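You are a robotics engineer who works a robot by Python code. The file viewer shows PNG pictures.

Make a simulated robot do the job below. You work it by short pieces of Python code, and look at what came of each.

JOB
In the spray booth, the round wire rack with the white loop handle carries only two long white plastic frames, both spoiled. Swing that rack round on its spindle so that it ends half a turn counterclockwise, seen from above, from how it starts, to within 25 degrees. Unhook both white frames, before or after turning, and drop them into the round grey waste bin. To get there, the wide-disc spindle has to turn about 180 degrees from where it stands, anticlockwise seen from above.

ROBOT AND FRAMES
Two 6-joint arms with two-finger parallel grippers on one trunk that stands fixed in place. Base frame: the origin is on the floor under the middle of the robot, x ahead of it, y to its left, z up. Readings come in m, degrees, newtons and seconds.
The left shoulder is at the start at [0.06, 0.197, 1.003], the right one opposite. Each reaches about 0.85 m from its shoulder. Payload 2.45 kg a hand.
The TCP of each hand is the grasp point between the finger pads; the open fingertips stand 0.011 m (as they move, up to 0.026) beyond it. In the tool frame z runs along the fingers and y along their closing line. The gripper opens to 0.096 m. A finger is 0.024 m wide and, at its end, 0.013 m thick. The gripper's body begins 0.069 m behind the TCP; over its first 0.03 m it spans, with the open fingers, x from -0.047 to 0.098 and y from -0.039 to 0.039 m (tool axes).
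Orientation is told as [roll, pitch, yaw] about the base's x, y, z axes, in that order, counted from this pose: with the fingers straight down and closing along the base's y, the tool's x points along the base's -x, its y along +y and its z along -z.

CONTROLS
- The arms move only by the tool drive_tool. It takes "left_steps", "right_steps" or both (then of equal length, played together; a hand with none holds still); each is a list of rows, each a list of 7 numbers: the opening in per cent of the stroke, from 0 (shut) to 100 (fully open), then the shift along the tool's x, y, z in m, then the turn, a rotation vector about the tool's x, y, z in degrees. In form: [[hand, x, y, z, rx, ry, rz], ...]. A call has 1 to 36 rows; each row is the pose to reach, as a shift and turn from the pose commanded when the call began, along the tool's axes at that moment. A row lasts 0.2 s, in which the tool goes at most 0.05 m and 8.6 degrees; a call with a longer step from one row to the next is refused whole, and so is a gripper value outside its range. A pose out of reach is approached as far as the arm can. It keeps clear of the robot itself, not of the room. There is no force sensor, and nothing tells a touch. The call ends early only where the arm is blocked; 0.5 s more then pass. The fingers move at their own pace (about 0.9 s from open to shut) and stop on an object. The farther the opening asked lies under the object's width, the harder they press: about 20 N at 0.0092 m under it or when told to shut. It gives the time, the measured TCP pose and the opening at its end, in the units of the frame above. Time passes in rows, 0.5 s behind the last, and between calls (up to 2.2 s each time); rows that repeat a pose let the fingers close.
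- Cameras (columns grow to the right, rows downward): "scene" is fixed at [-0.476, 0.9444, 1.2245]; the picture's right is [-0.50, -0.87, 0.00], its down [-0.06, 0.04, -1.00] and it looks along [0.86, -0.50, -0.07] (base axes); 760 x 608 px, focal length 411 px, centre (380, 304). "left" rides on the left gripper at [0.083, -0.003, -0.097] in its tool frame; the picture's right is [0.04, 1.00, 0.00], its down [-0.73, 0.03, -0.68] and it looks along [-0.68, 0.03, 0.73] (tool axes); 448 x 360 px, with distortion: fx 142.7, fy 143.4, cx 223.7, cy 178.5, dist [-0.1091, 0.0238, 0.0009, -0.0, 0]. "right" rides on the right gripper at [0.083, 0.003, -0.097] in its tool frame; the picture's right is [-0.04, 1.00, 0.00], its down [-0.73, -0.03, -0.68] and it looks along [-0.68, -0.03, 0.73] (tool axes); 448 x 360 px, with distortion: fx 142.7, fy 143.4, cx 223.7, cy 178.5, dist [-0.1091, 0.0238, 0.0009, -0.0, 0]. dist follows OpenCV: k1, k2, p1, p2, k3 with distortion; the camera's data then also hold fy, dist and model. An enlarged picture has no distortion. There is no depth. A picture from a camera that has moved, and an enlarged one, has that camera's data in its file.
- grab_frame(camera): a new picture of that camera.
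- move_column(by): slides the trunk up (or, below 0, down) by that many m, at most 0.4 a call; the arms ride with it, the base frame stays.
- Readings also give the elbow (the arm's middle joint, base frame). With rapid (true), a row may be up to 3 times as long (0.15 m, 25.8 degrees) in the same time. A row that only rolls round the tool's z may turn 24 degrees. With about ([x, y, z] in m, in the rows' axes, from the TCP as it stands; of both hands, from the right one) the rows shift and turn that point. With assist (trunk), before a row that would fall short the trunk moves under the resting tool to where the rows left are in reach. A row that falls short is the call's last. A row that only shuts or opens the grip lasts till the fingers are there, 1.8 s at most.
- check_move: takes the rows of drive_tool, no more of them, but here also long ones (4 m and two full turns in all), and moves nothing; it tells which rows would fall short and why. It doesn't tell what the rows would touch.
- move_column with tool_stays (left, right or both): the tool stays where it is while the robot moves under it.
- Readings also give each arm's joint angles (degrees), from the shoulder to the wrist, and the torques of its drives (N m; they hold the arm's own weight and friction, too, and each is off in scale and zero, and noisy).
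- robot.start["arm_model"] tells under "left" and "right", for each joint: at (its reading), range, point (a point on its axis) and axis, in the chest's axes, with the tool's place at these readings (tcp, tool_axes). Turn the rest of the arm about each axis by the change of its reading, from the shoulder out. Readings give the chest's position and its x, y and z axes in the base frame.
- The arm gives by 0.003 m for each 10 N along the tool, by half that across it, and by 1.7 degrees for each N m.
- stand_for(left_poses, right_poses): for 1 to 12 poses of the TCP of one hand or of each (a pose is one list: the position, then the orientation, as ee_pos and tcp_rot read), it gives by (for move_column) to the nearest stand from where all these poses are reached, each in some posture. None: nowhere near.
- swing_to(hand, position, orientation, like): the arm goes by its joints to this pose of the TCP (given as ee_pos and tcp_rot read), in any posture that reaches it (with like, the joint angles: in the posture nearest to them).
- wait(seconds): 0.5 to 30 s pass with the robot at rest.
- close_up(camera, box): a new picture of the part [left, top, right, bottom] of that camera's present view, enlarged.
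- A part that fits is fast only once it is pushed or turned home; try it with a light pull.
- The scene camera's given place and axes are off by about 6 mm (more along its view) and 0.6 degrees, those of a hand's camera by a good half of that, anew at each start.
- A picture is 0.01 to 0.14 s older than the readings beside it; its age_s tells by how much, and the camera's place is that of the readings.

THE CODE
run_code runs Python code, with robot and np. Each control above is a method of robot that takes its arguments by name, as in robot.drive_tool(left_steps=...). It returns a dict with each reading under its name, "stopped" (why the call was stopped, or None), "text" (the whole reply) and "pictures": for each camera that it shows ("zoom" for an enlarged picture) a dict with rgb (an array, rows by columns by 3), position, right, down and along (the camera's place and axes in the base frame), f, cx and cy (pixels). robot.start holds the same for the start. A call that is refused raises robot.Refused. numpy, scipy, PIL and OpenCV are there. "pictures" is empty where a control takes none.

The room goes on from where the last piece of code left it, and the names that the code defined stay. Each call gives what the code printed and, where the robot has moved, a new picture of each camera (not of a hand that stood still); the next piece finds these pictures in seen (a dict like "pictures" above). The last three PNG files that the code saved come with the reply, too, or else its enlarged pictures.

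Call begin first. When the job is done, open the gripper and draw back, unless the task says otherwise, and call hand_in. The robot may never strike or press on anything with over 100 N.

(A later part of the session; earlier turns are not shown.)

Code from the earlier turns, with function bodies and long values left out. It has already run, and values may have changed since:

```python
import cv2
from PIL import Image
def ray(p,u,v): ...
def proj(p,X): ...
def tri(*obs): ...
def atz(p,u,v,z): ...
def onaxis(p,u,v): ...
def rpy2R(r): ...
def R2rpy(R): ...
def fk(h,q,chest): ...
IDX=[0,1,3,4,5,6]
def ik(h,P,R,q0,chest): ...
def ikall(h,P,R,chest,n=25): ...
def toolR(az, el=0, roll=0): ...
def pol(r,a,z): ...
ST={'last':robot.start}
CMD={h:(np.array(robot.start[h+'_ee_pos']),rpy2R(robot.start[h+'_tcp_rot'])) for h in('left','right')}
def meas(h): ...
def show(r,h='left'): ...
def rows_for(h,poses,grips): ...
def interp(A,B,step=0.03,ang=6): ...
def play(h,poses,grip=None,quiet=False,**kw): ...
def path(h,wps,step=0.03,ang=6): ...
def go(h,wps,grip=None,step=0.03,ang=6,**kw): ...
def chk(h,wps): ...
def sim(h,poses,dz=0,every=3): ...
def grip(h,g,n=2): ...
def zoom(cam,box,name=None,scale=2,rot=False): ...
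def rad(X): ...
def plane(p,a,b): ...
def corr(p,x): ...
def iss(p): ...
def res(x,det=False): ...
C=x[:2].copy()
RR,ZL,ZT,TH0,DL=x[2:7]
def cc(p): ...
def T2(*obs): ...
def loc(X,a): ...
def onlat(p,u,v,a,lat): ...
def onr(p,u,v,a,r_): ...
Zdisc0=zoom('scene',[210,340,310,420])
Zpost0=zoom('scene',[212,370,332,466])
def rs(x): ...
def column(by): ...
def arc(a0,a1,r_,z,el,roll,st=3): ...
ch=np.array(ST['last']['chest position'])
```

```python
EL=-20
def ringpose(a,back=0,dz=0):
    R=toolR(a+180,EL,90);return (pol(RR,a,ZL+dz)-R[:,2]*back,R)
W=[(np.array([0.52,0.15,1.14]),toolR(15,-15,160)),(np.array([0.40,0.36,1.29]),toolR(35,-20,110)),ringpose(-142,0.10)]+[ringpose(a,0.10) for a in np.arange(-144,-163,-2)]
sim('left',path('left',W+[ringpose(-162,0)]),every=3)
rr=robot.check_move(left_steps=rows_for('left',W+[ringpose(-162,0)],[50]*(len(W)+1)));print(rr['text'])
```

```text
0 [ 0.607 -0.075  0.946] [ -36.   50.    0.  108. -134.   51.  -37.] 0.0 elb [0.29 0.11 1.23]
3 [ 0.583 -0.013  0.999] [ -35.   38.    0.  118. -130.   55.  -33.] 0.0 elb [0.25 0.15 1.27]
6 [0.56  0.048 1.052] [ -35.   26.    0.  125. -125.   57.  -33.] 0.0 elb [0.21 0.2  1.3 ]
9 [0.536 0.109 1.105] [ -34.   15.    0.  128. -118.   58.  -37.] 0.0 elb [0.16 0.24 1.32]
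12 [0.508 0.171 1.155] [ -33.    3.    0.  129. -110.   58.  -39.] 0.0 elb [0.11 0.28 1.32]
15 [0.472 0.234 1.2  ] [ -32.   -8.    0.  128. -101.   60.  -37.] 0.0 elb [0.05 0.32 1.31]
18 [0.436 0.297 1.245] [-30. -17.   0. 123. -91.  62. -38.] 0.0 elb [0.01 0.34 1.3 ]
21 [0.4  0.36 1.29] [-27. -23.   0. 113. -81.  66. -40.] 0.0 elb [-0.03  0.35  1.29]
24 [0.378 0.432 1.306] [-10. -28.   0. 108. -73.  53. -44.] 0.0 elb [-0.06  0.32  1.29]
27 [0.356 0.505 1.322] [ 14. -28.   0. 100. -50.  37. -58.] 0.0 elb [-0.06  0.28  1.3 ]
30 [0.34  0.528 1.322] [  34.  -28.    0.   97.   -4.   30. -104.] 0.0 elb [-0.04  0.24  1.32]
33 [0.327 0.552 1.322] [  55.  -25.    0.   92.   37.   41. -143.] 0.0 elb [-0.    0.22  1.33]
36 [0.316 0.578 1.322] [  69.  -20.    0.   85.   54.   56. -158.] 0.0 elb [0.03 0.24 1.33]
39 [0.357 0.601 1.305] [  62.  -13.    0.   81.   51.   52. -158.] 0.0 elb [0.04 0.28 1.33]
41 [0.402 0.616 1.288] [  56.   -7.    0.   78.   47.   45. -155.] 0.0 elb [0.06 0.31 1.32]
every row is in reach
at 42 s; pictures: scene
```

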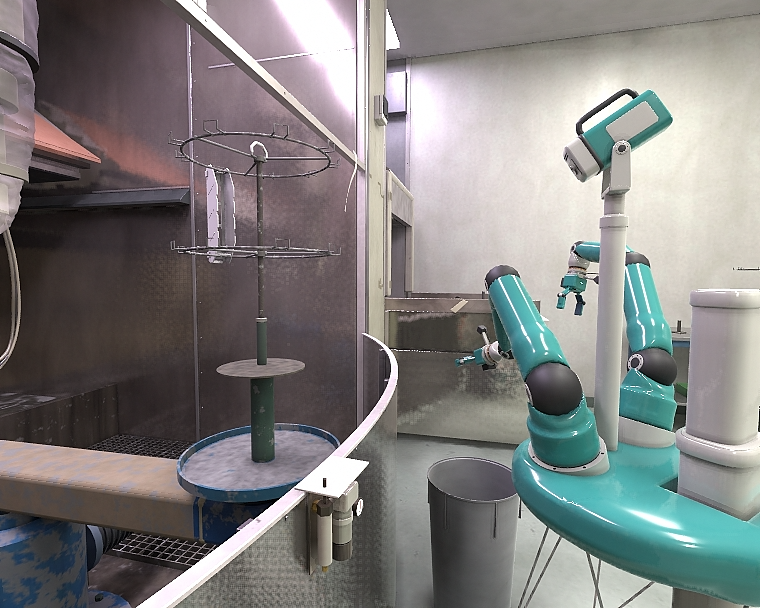

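```python
r=go('left',W,grip=55)
r=go('left',[ringpose(-162,0.0)],step=0.015)
Zk=zoom('scene',[250,200,370,296],'a.png')
```

```text
t 50.8 stop None pos [0.3118, 0.5872, 1.3203] rot [70.1, -0.1, -71.9] w 0.0527 
 q [72.5, -17.3, 0.0, 81.8, 57.2, 61.0, -160.5] tq [-1.0, -9.09, 0.4, -6.7, 1.02, -0.54, 0.03] elb [0.0403, 0.2498, 1.3356] chest [0.0015, 0.0006, 0.9994]
 err [-0.0009  0.0005 -0.0021] 0.17
t 52.6 stop None pos [0.4007, 0.616, 1.2872] rot [70.1, -0.1, -71.9] w 0.0525 
 q [55.6, -7.1, 0.0, 78.3, 47.4, 44.5, -155.0] tq [-0.82, -11.69, 0.29, -7.11, 0.79, -0.67, 0.01] elb [0.0551, 0.311, 1.3206] chest [0.0015, 0.0002, 0.9994]
 err [-0.0014  0.0003 -0.001 ] 0.17
at 53 s; pictures: scene, left, a.png
```

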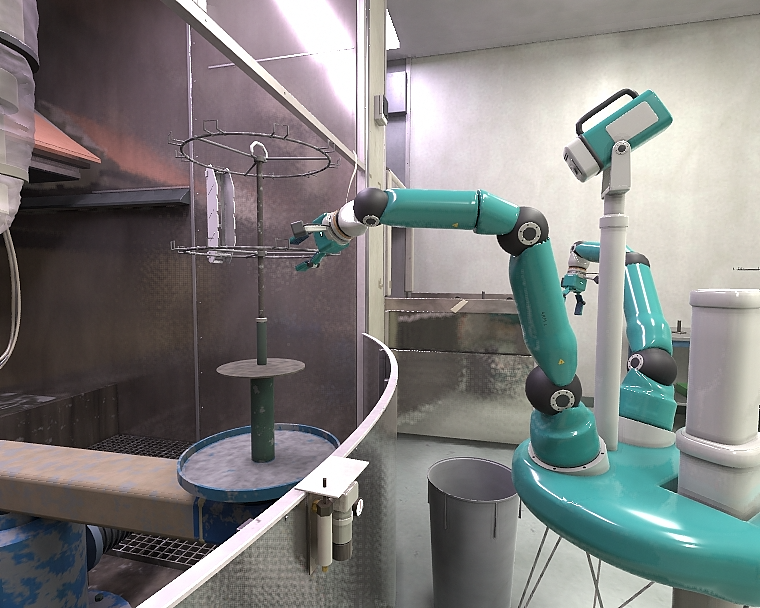

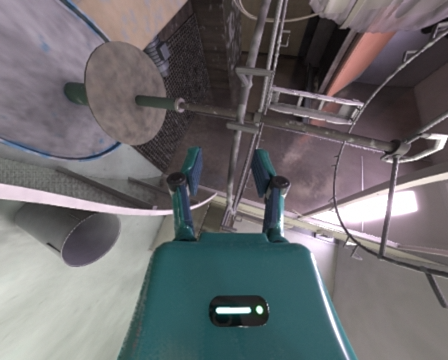

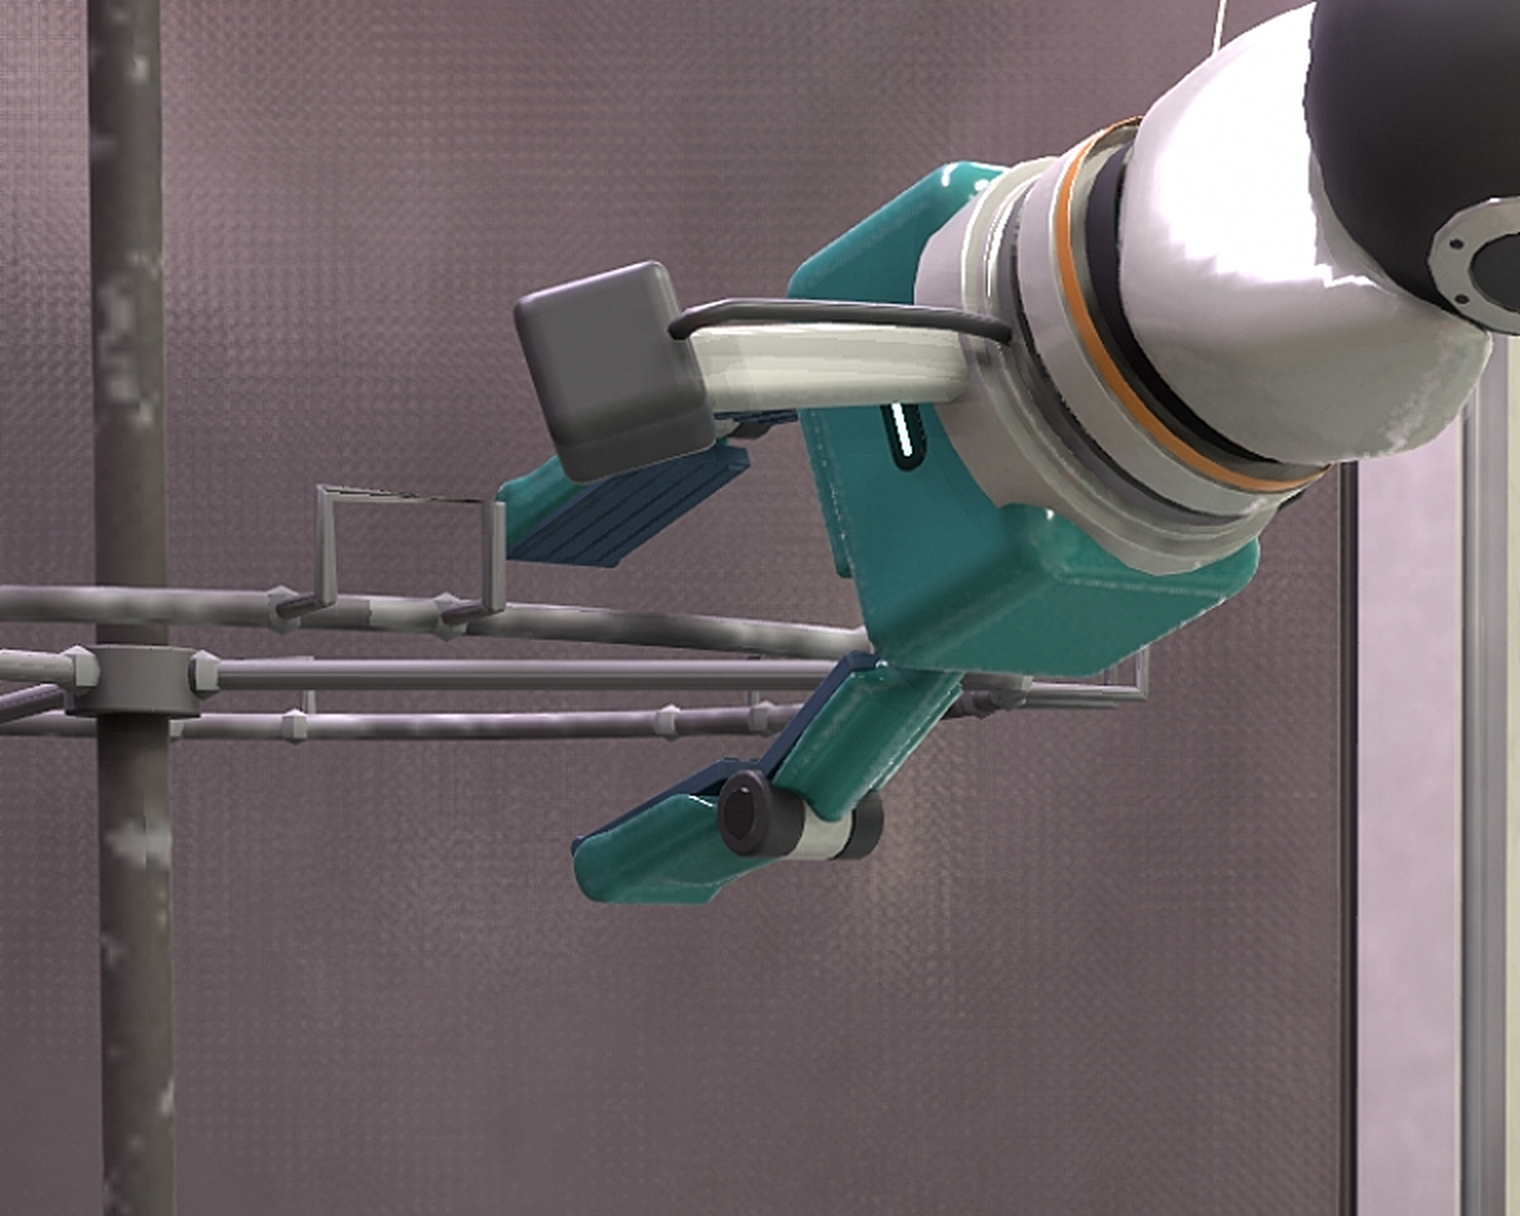

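```python
DZ=0.002
r=go('left',[ringpose(-162,0.0,DZ)],grip=20)
Zd0=zoom('left',[75,30,195,160],'a.png')
r=grip('left',0,3)
r=play('left',[ringpose(a,0,DZ) for a in np.arange(-161,-141.9,1.0)])
Zd1=zoom('left',[75,30,195,160],'b.png')
Zdisc1=zoom('scene',[210,340,310,420])
Zpost1=zoom('scene',[212,370,332,466])
Image.fromarray(np.vstack([np.hstack([Zdisc0['rgb'],Zdisc1['rgb']]),np.hstack([Zpost0['rgb'],Zpost1['rgb']])])).save('c.png')
```

```text
t 53.4 stop None pos [0.4013, 0.6159, 1.2881] rot [70.1, -0.1, -71.9] w 0.0197 
 q [55.4, -7.2, 0.0, 78.0, 46.9, 44.7, -154.3] tq [-1.14, -11.18, 0.39, -7.09, 0.76, -0.59, 0.01] elb [0.0553, 0.3073, 1.3173] chest [0.0016, 0.0003, 0.9994]
 err [-0.0008  0.0002 -0.0021] 0.17
t 54.6 stop None pos [0.3992, 0.6145, 1.2906] rot [70.2, 0.0, -71.8] w 0.0054 
 q [55.5, -7.2, 0.0, 77.9, 46.8, 44.6, -154.4] tq [-1.46, -9.96, 0.67, -6.65, 0.55, -0.33, 0.15] elb [0.0553, 0.3073, 1.3173] chest [0.0014, 0.0002, 0.9994]
 err [-0.0029 -0.0012  0.0004] 0.28
t 58.9 stop None pos [0.4293, 0.5615, 1.2899] rot [69.9, 0.1, -51.8] w 0.0054 
 q [25.3, -13.9, 0.0, 92.4, -42.7, 24.8, -63.8] tq [-1.49, -6.13, 0.41, -6.48, -0.17, -0.89, 0.15] elb [0.0195, 0.2902, 1.3193] chest [0.0015, 0.0002, 0.9994]
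 err [-0.0011 -0.0009 -0.0003] 0.25
at 59 s; pictures: scene, left, a.png, b.png, c.png
```

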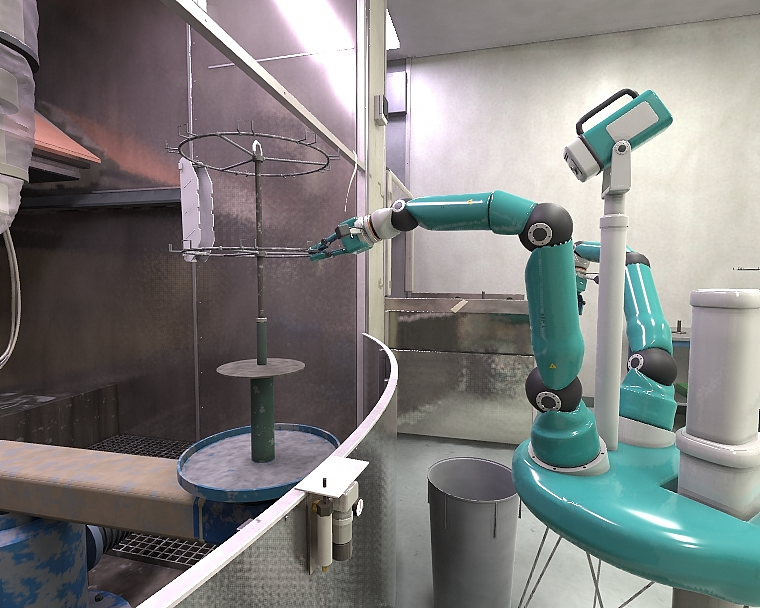

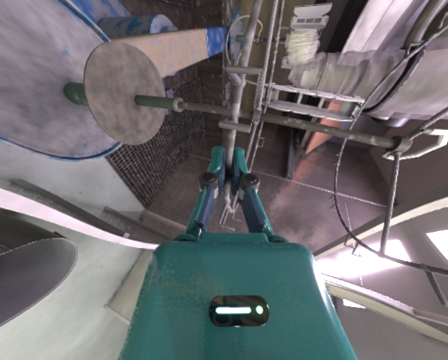

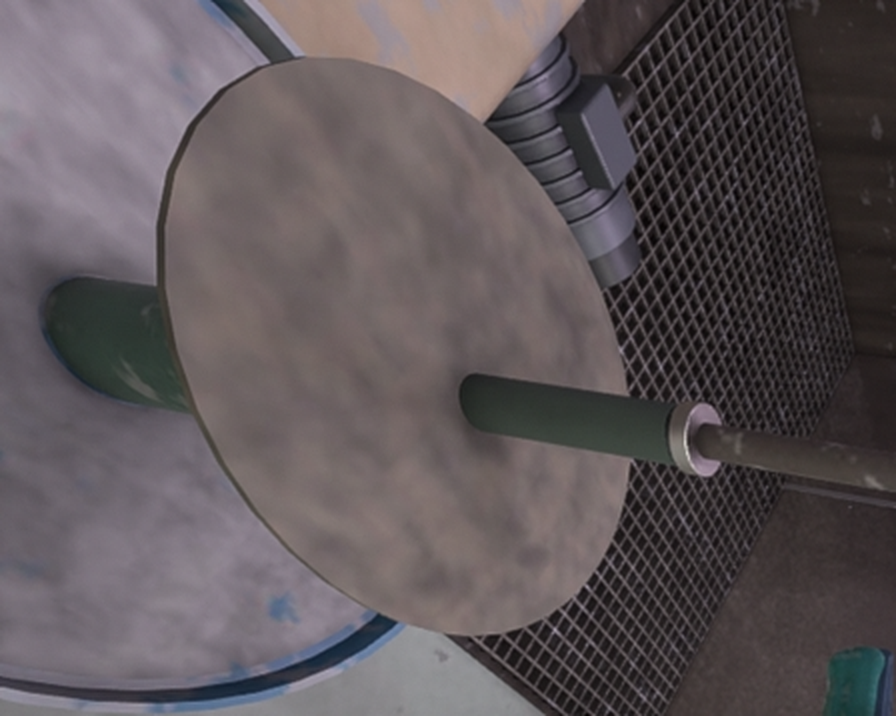

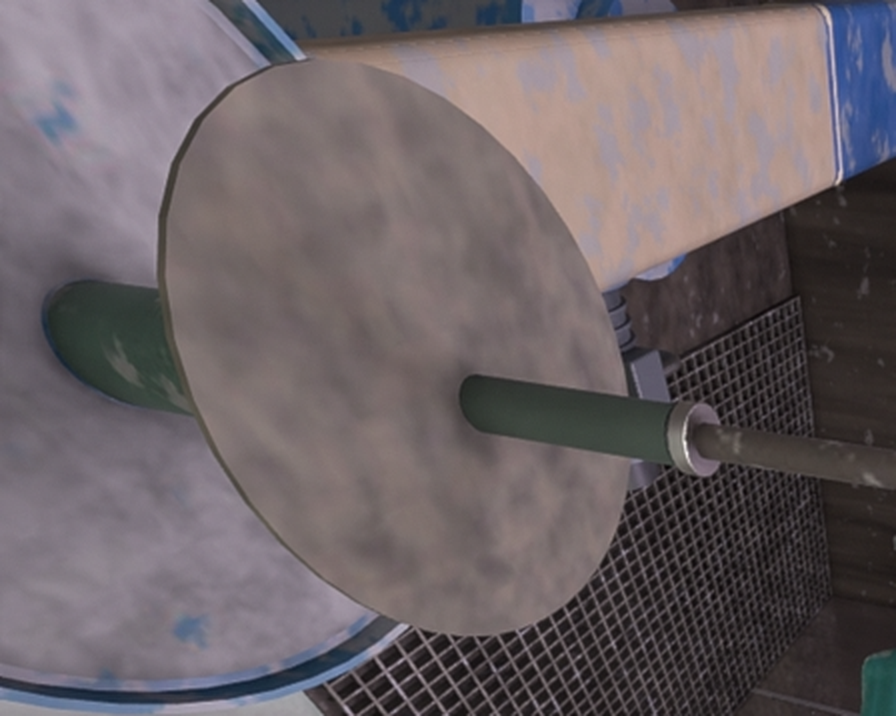

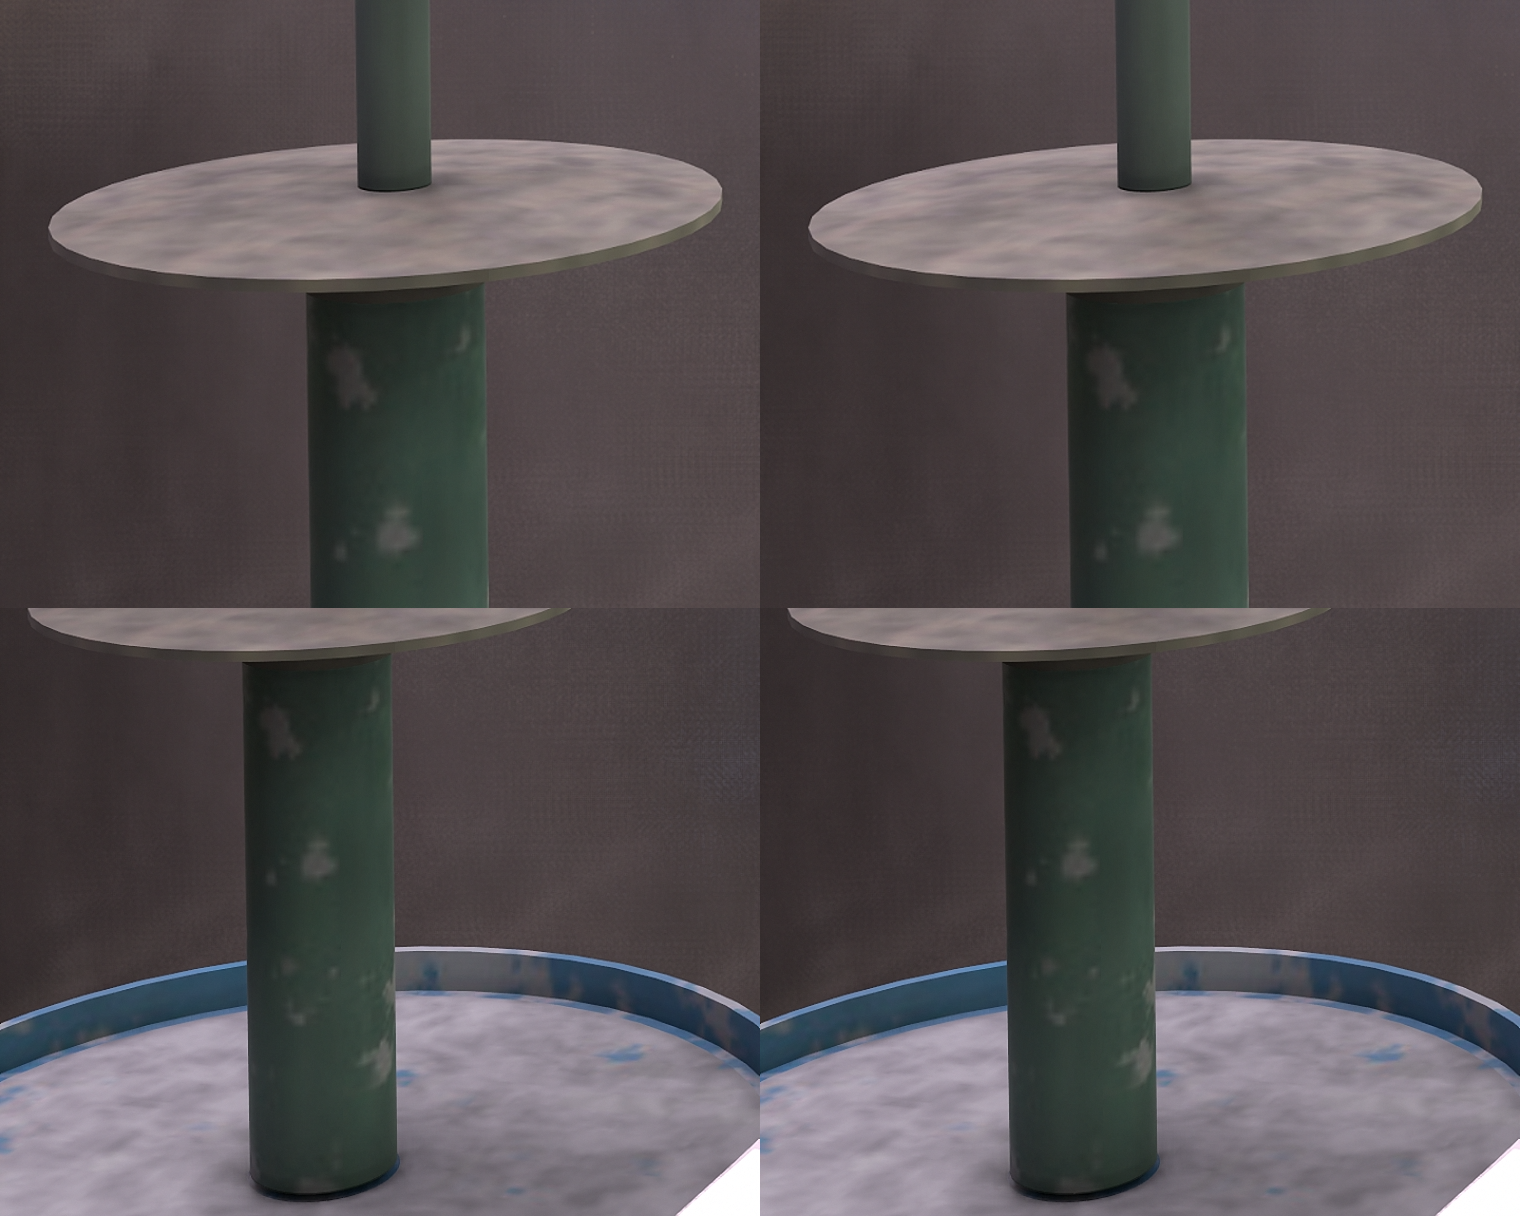

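```python
def unwrap(p,z,r0=0.03,r1=0.095,nr=40):
    A=np.radians(np.arange(0,360,0.5));Rs=np.linspace(r0,r1,nr)
    X=np.array([[C[0]+r_*np.cos(a),C[1]+r_*np.sin(a),z] for r_ in Rs for a in A])
    uv=proj(cc(p),X).reshape(nr,len(A),2).astype(np.float32)
    g=p['rgb'].astype(np.float32).mean(2)
    return cv2.remap(g,uv[...,0],uv[...,1],cv2.INTER_LINEAR)
print(T2((Zdisc0,790,376),(Zd0,472,403)))
X,_=T2((Zdisc0,790,372),(Zd0,474,403));ZD=X[2]
for p,uv in ((Zd0,[(163,250),(320,60),(480,632),(600,290),(240,495)]),(Zdisc0,[(100,456),(1443,380),(700,557),(900,280)])):
    print([rad(atz(cc(p),u/2,v/2,ZD)) for u,v in uv])
print(np.abs(Zdisc0['rgb'].astype(float)-Zdisc1['rgb']).mean())
za=zoom('scene',[242,300,282,372],'a.png')
zb=zoom('left',[160,88,200,120],'b.png')
```

```text
(array([0.5621, 0.6696, 1.0062]), [0.0014, 0.0014])
[(np.float64(0.1117), np.float64(166.58)), (np.float64(0.1068), np.float64(117.96)), (np.float64(0.105), np.float64(-99.34)), (np.float64(0.1001), np.float64(38.18)), (np.float64(0.1132), np.float64(-157.79))]
[(np.float64(0.112), np.float64(97.14)), (np.float64(0.1106), np.float64(-124.14)), (np.float64(0.1344), np.float64(159.86)), (np.float64(0.0756), np.float64(-29.12))]
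1.9324496479686057
at 59 s; pictures: a.png, b.png
```

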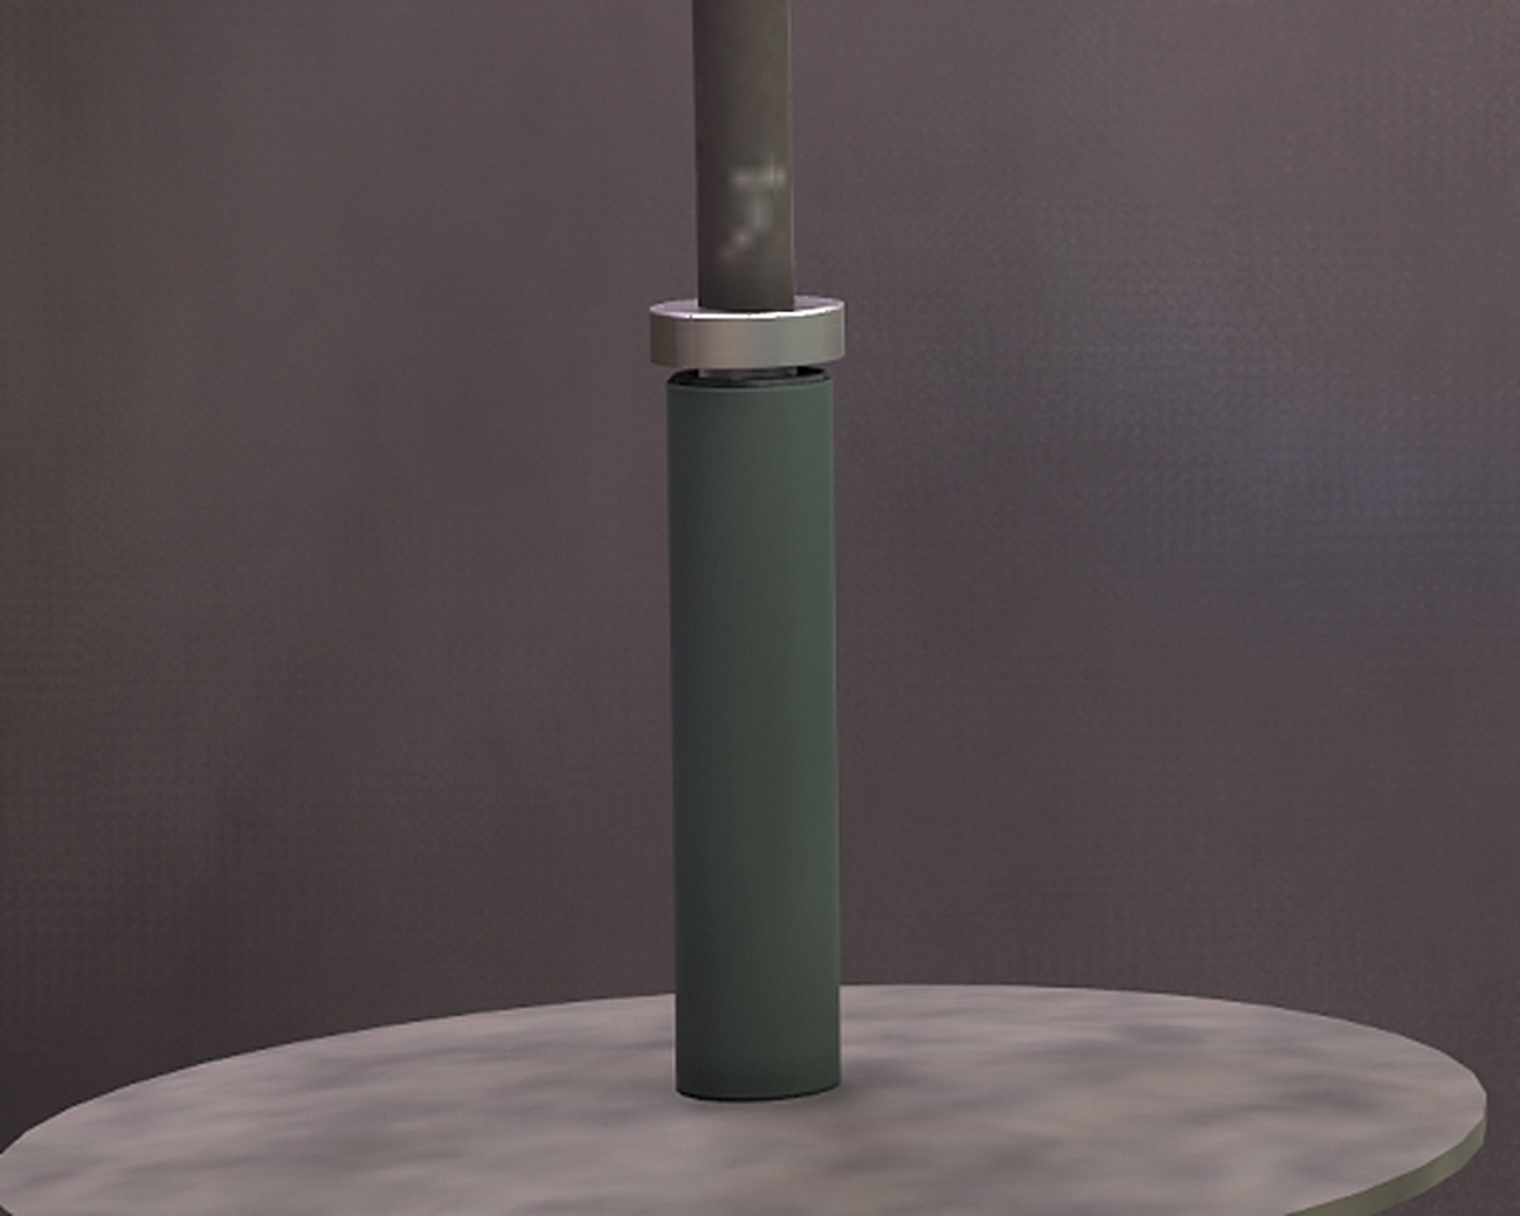

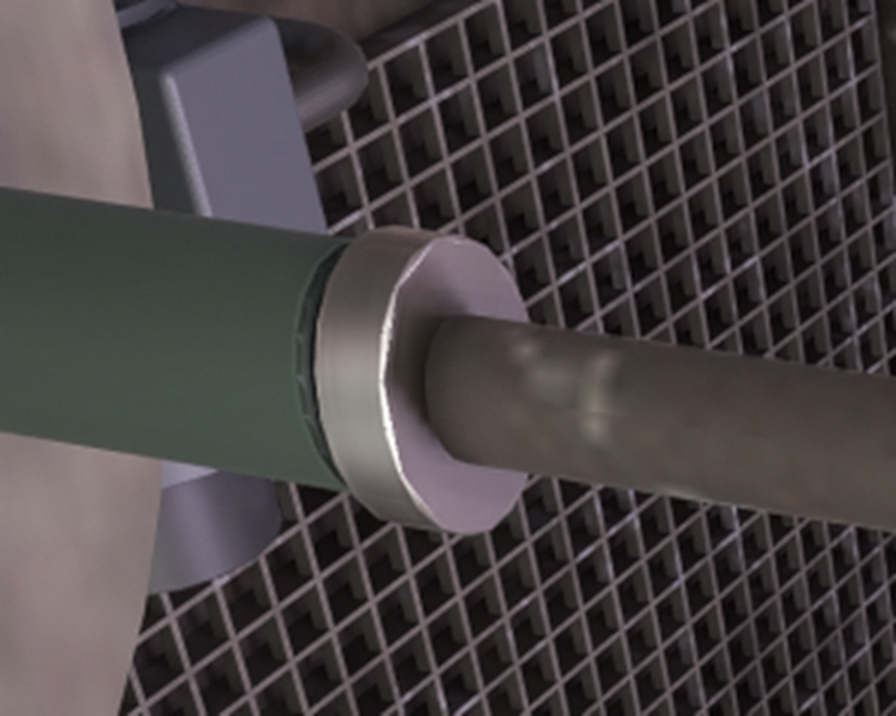

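```python
def tubeshots():
    a=zoom('left',[165,94,189,113]);b=zoom('scene',[252,312,272,328]);c=zoom('scene',[252,354,272,370]);return a,b,c
t0=tubeshots()
r=play('left',[ringpose(a,0,DZ) for a in np.arange(-143,-148.1,-1.0)])
t1=tubeshots()
def enh(z,g=0.5):
    a=z['rgb'].astype(float)/255;return (np.clip(a*2.2,0,1)**0.8*255).astype(np.uint8)
Image.fromarray(np.hstack([enh(t0[0]),enh(t1[0])])).resize((1792,716),Image.LANCZOS).save('a.png')
Image.fromarray(np.vstack([np.hstack([enh(t0[1]),enh(t1[1])]),np.hstack([enh(t0[2]),enh(t1[2])])])).save('b.png')
```

```text
t 60.5 stop None pos [0.4182, 0.5769, 1.2893] rot [70.2, -0.2, -58.2] w 0.0054 
 q [35.4, -14.0, 0.0, 90.2, -1.6, 22.3, -105.4] tq [-0.58, -7.03, 0.28, -6.13, -0.11, -1.09, 0.04] elb [0.0223, 0.2835, 1.323] chest [0.0014, 0.0001, 0.9994]
 err [-0.0018 -0.0004 -0.0009] 0.35
at 60 s; pictures: scene, left, a.png, b.png
```

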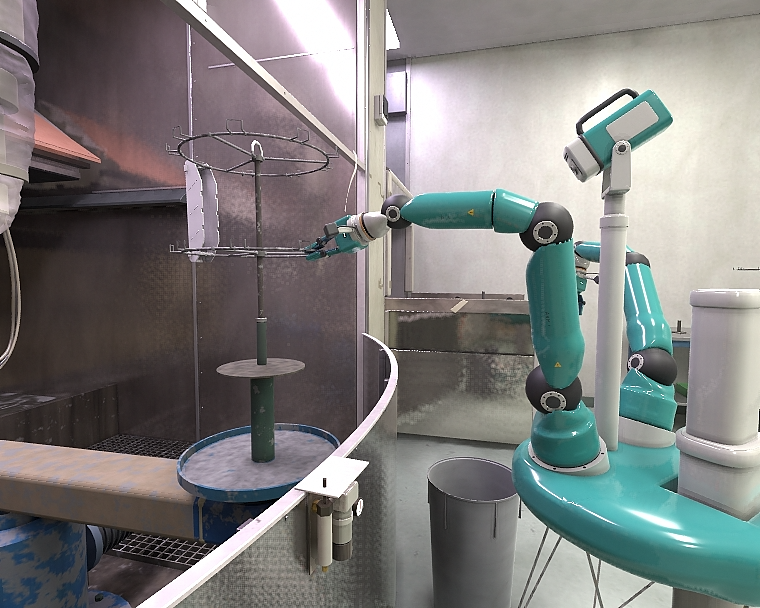

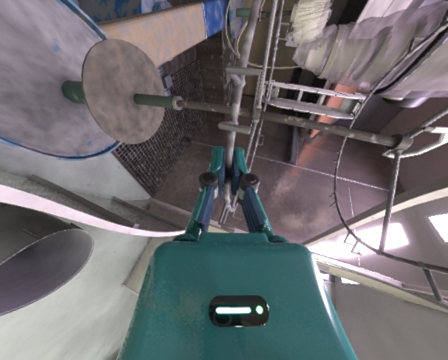

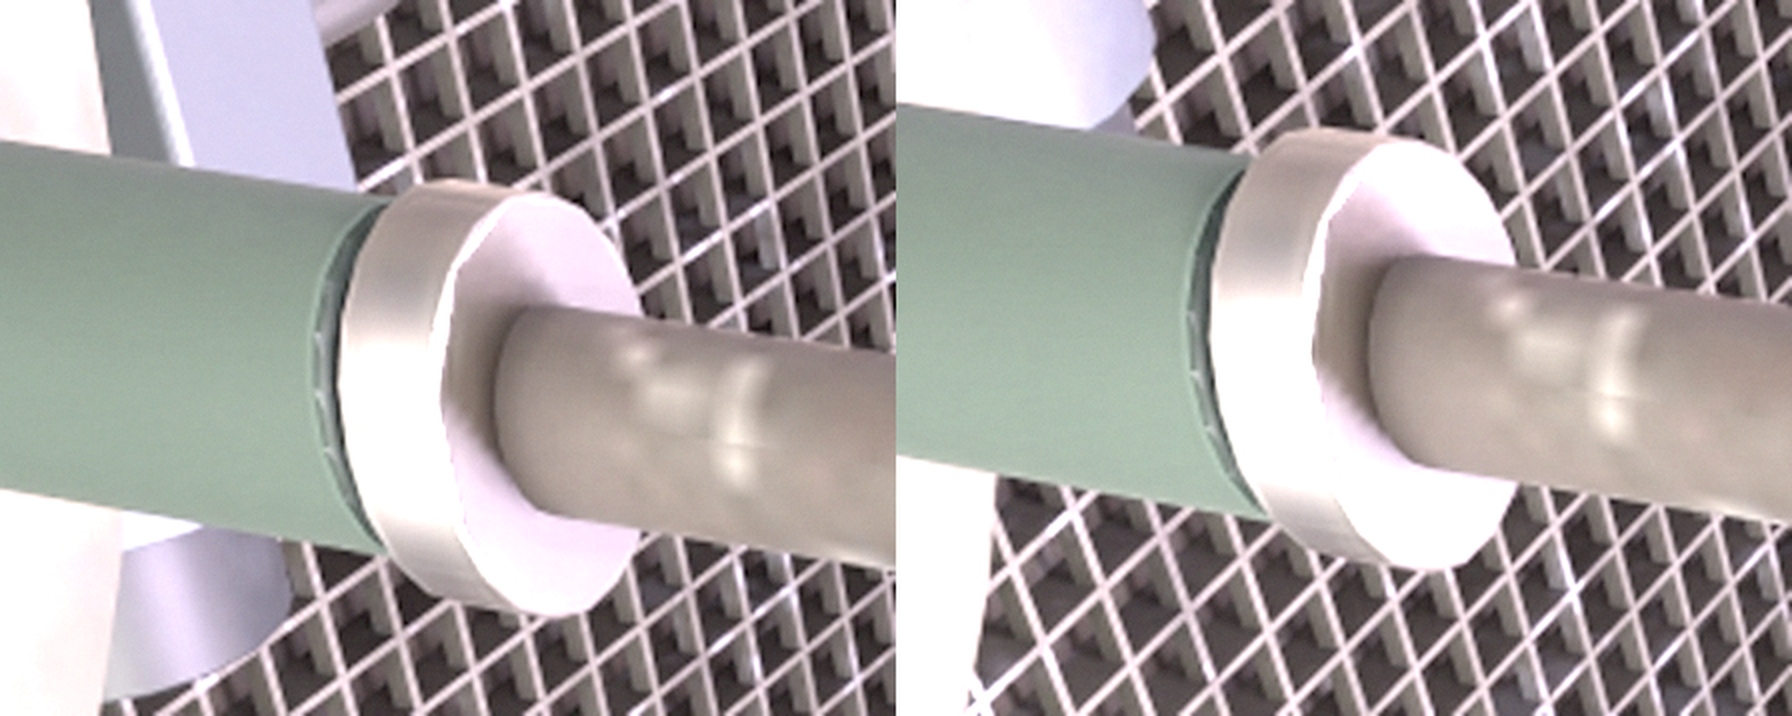

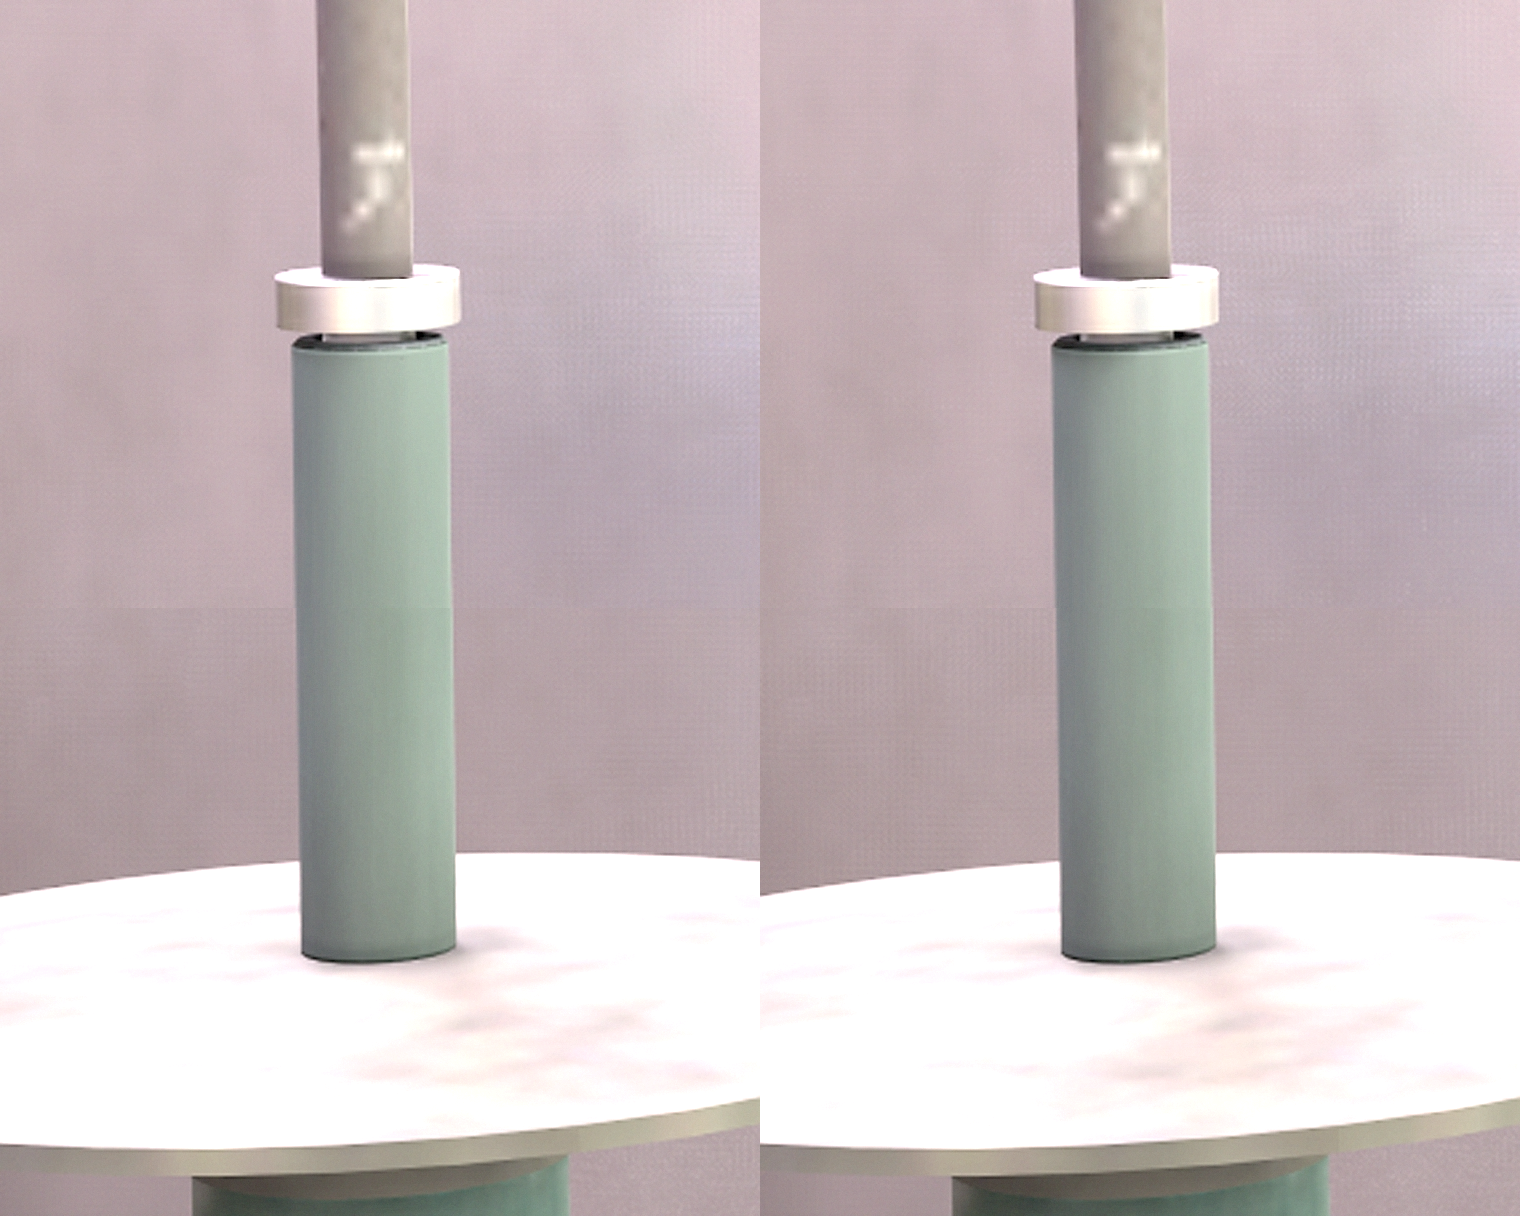

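```python
TS=[t0,t1];AS=[-142,-148]
for a1 in (-152,-156,-159,-162):
    r=play('left',[ringpose(a,0,DZ) for a in np.arange(AS[-1]-1,a1-.1,-1.0)],quiet=True)
    TS.append(tubeshots());AS.append(a1)
def al(z):
    a=z['rgb'].astype(float);col=a[:,85:95].mean(1);g=col[:,1]-(col[:,0]+col[:,2])/2
    idx=np.where(g>0.5*np.percentile(g,75))[0];return idx.min(),idx.max()
out=[]
for t in TS:
    lo,hi=al(t[0]);print(lo,hi);m=(lo+hi)/2
    M=np.float32([[5,0,-5*130],[0,5,-5*(m-85)]])
    out.append(cv2.warpAffine(enh(t[0]),M,(280,1000),flags=cv2.INTER_CUBIC))
Image.fromarray(np.hstack(out)).save('a.png')
Image.fromarray(np.vstack([cv2.resize(enh(t[1])[315:360,280:470],None,fx=5,fy=5,interpolation=cv2.INTER_CUBIC) for t in TS])).save('b.png')
```

```text
99 257
77 242
93 247
91 243
96 246
110 255
at 65 s; pictures: scene, left, a.png, b.png
```

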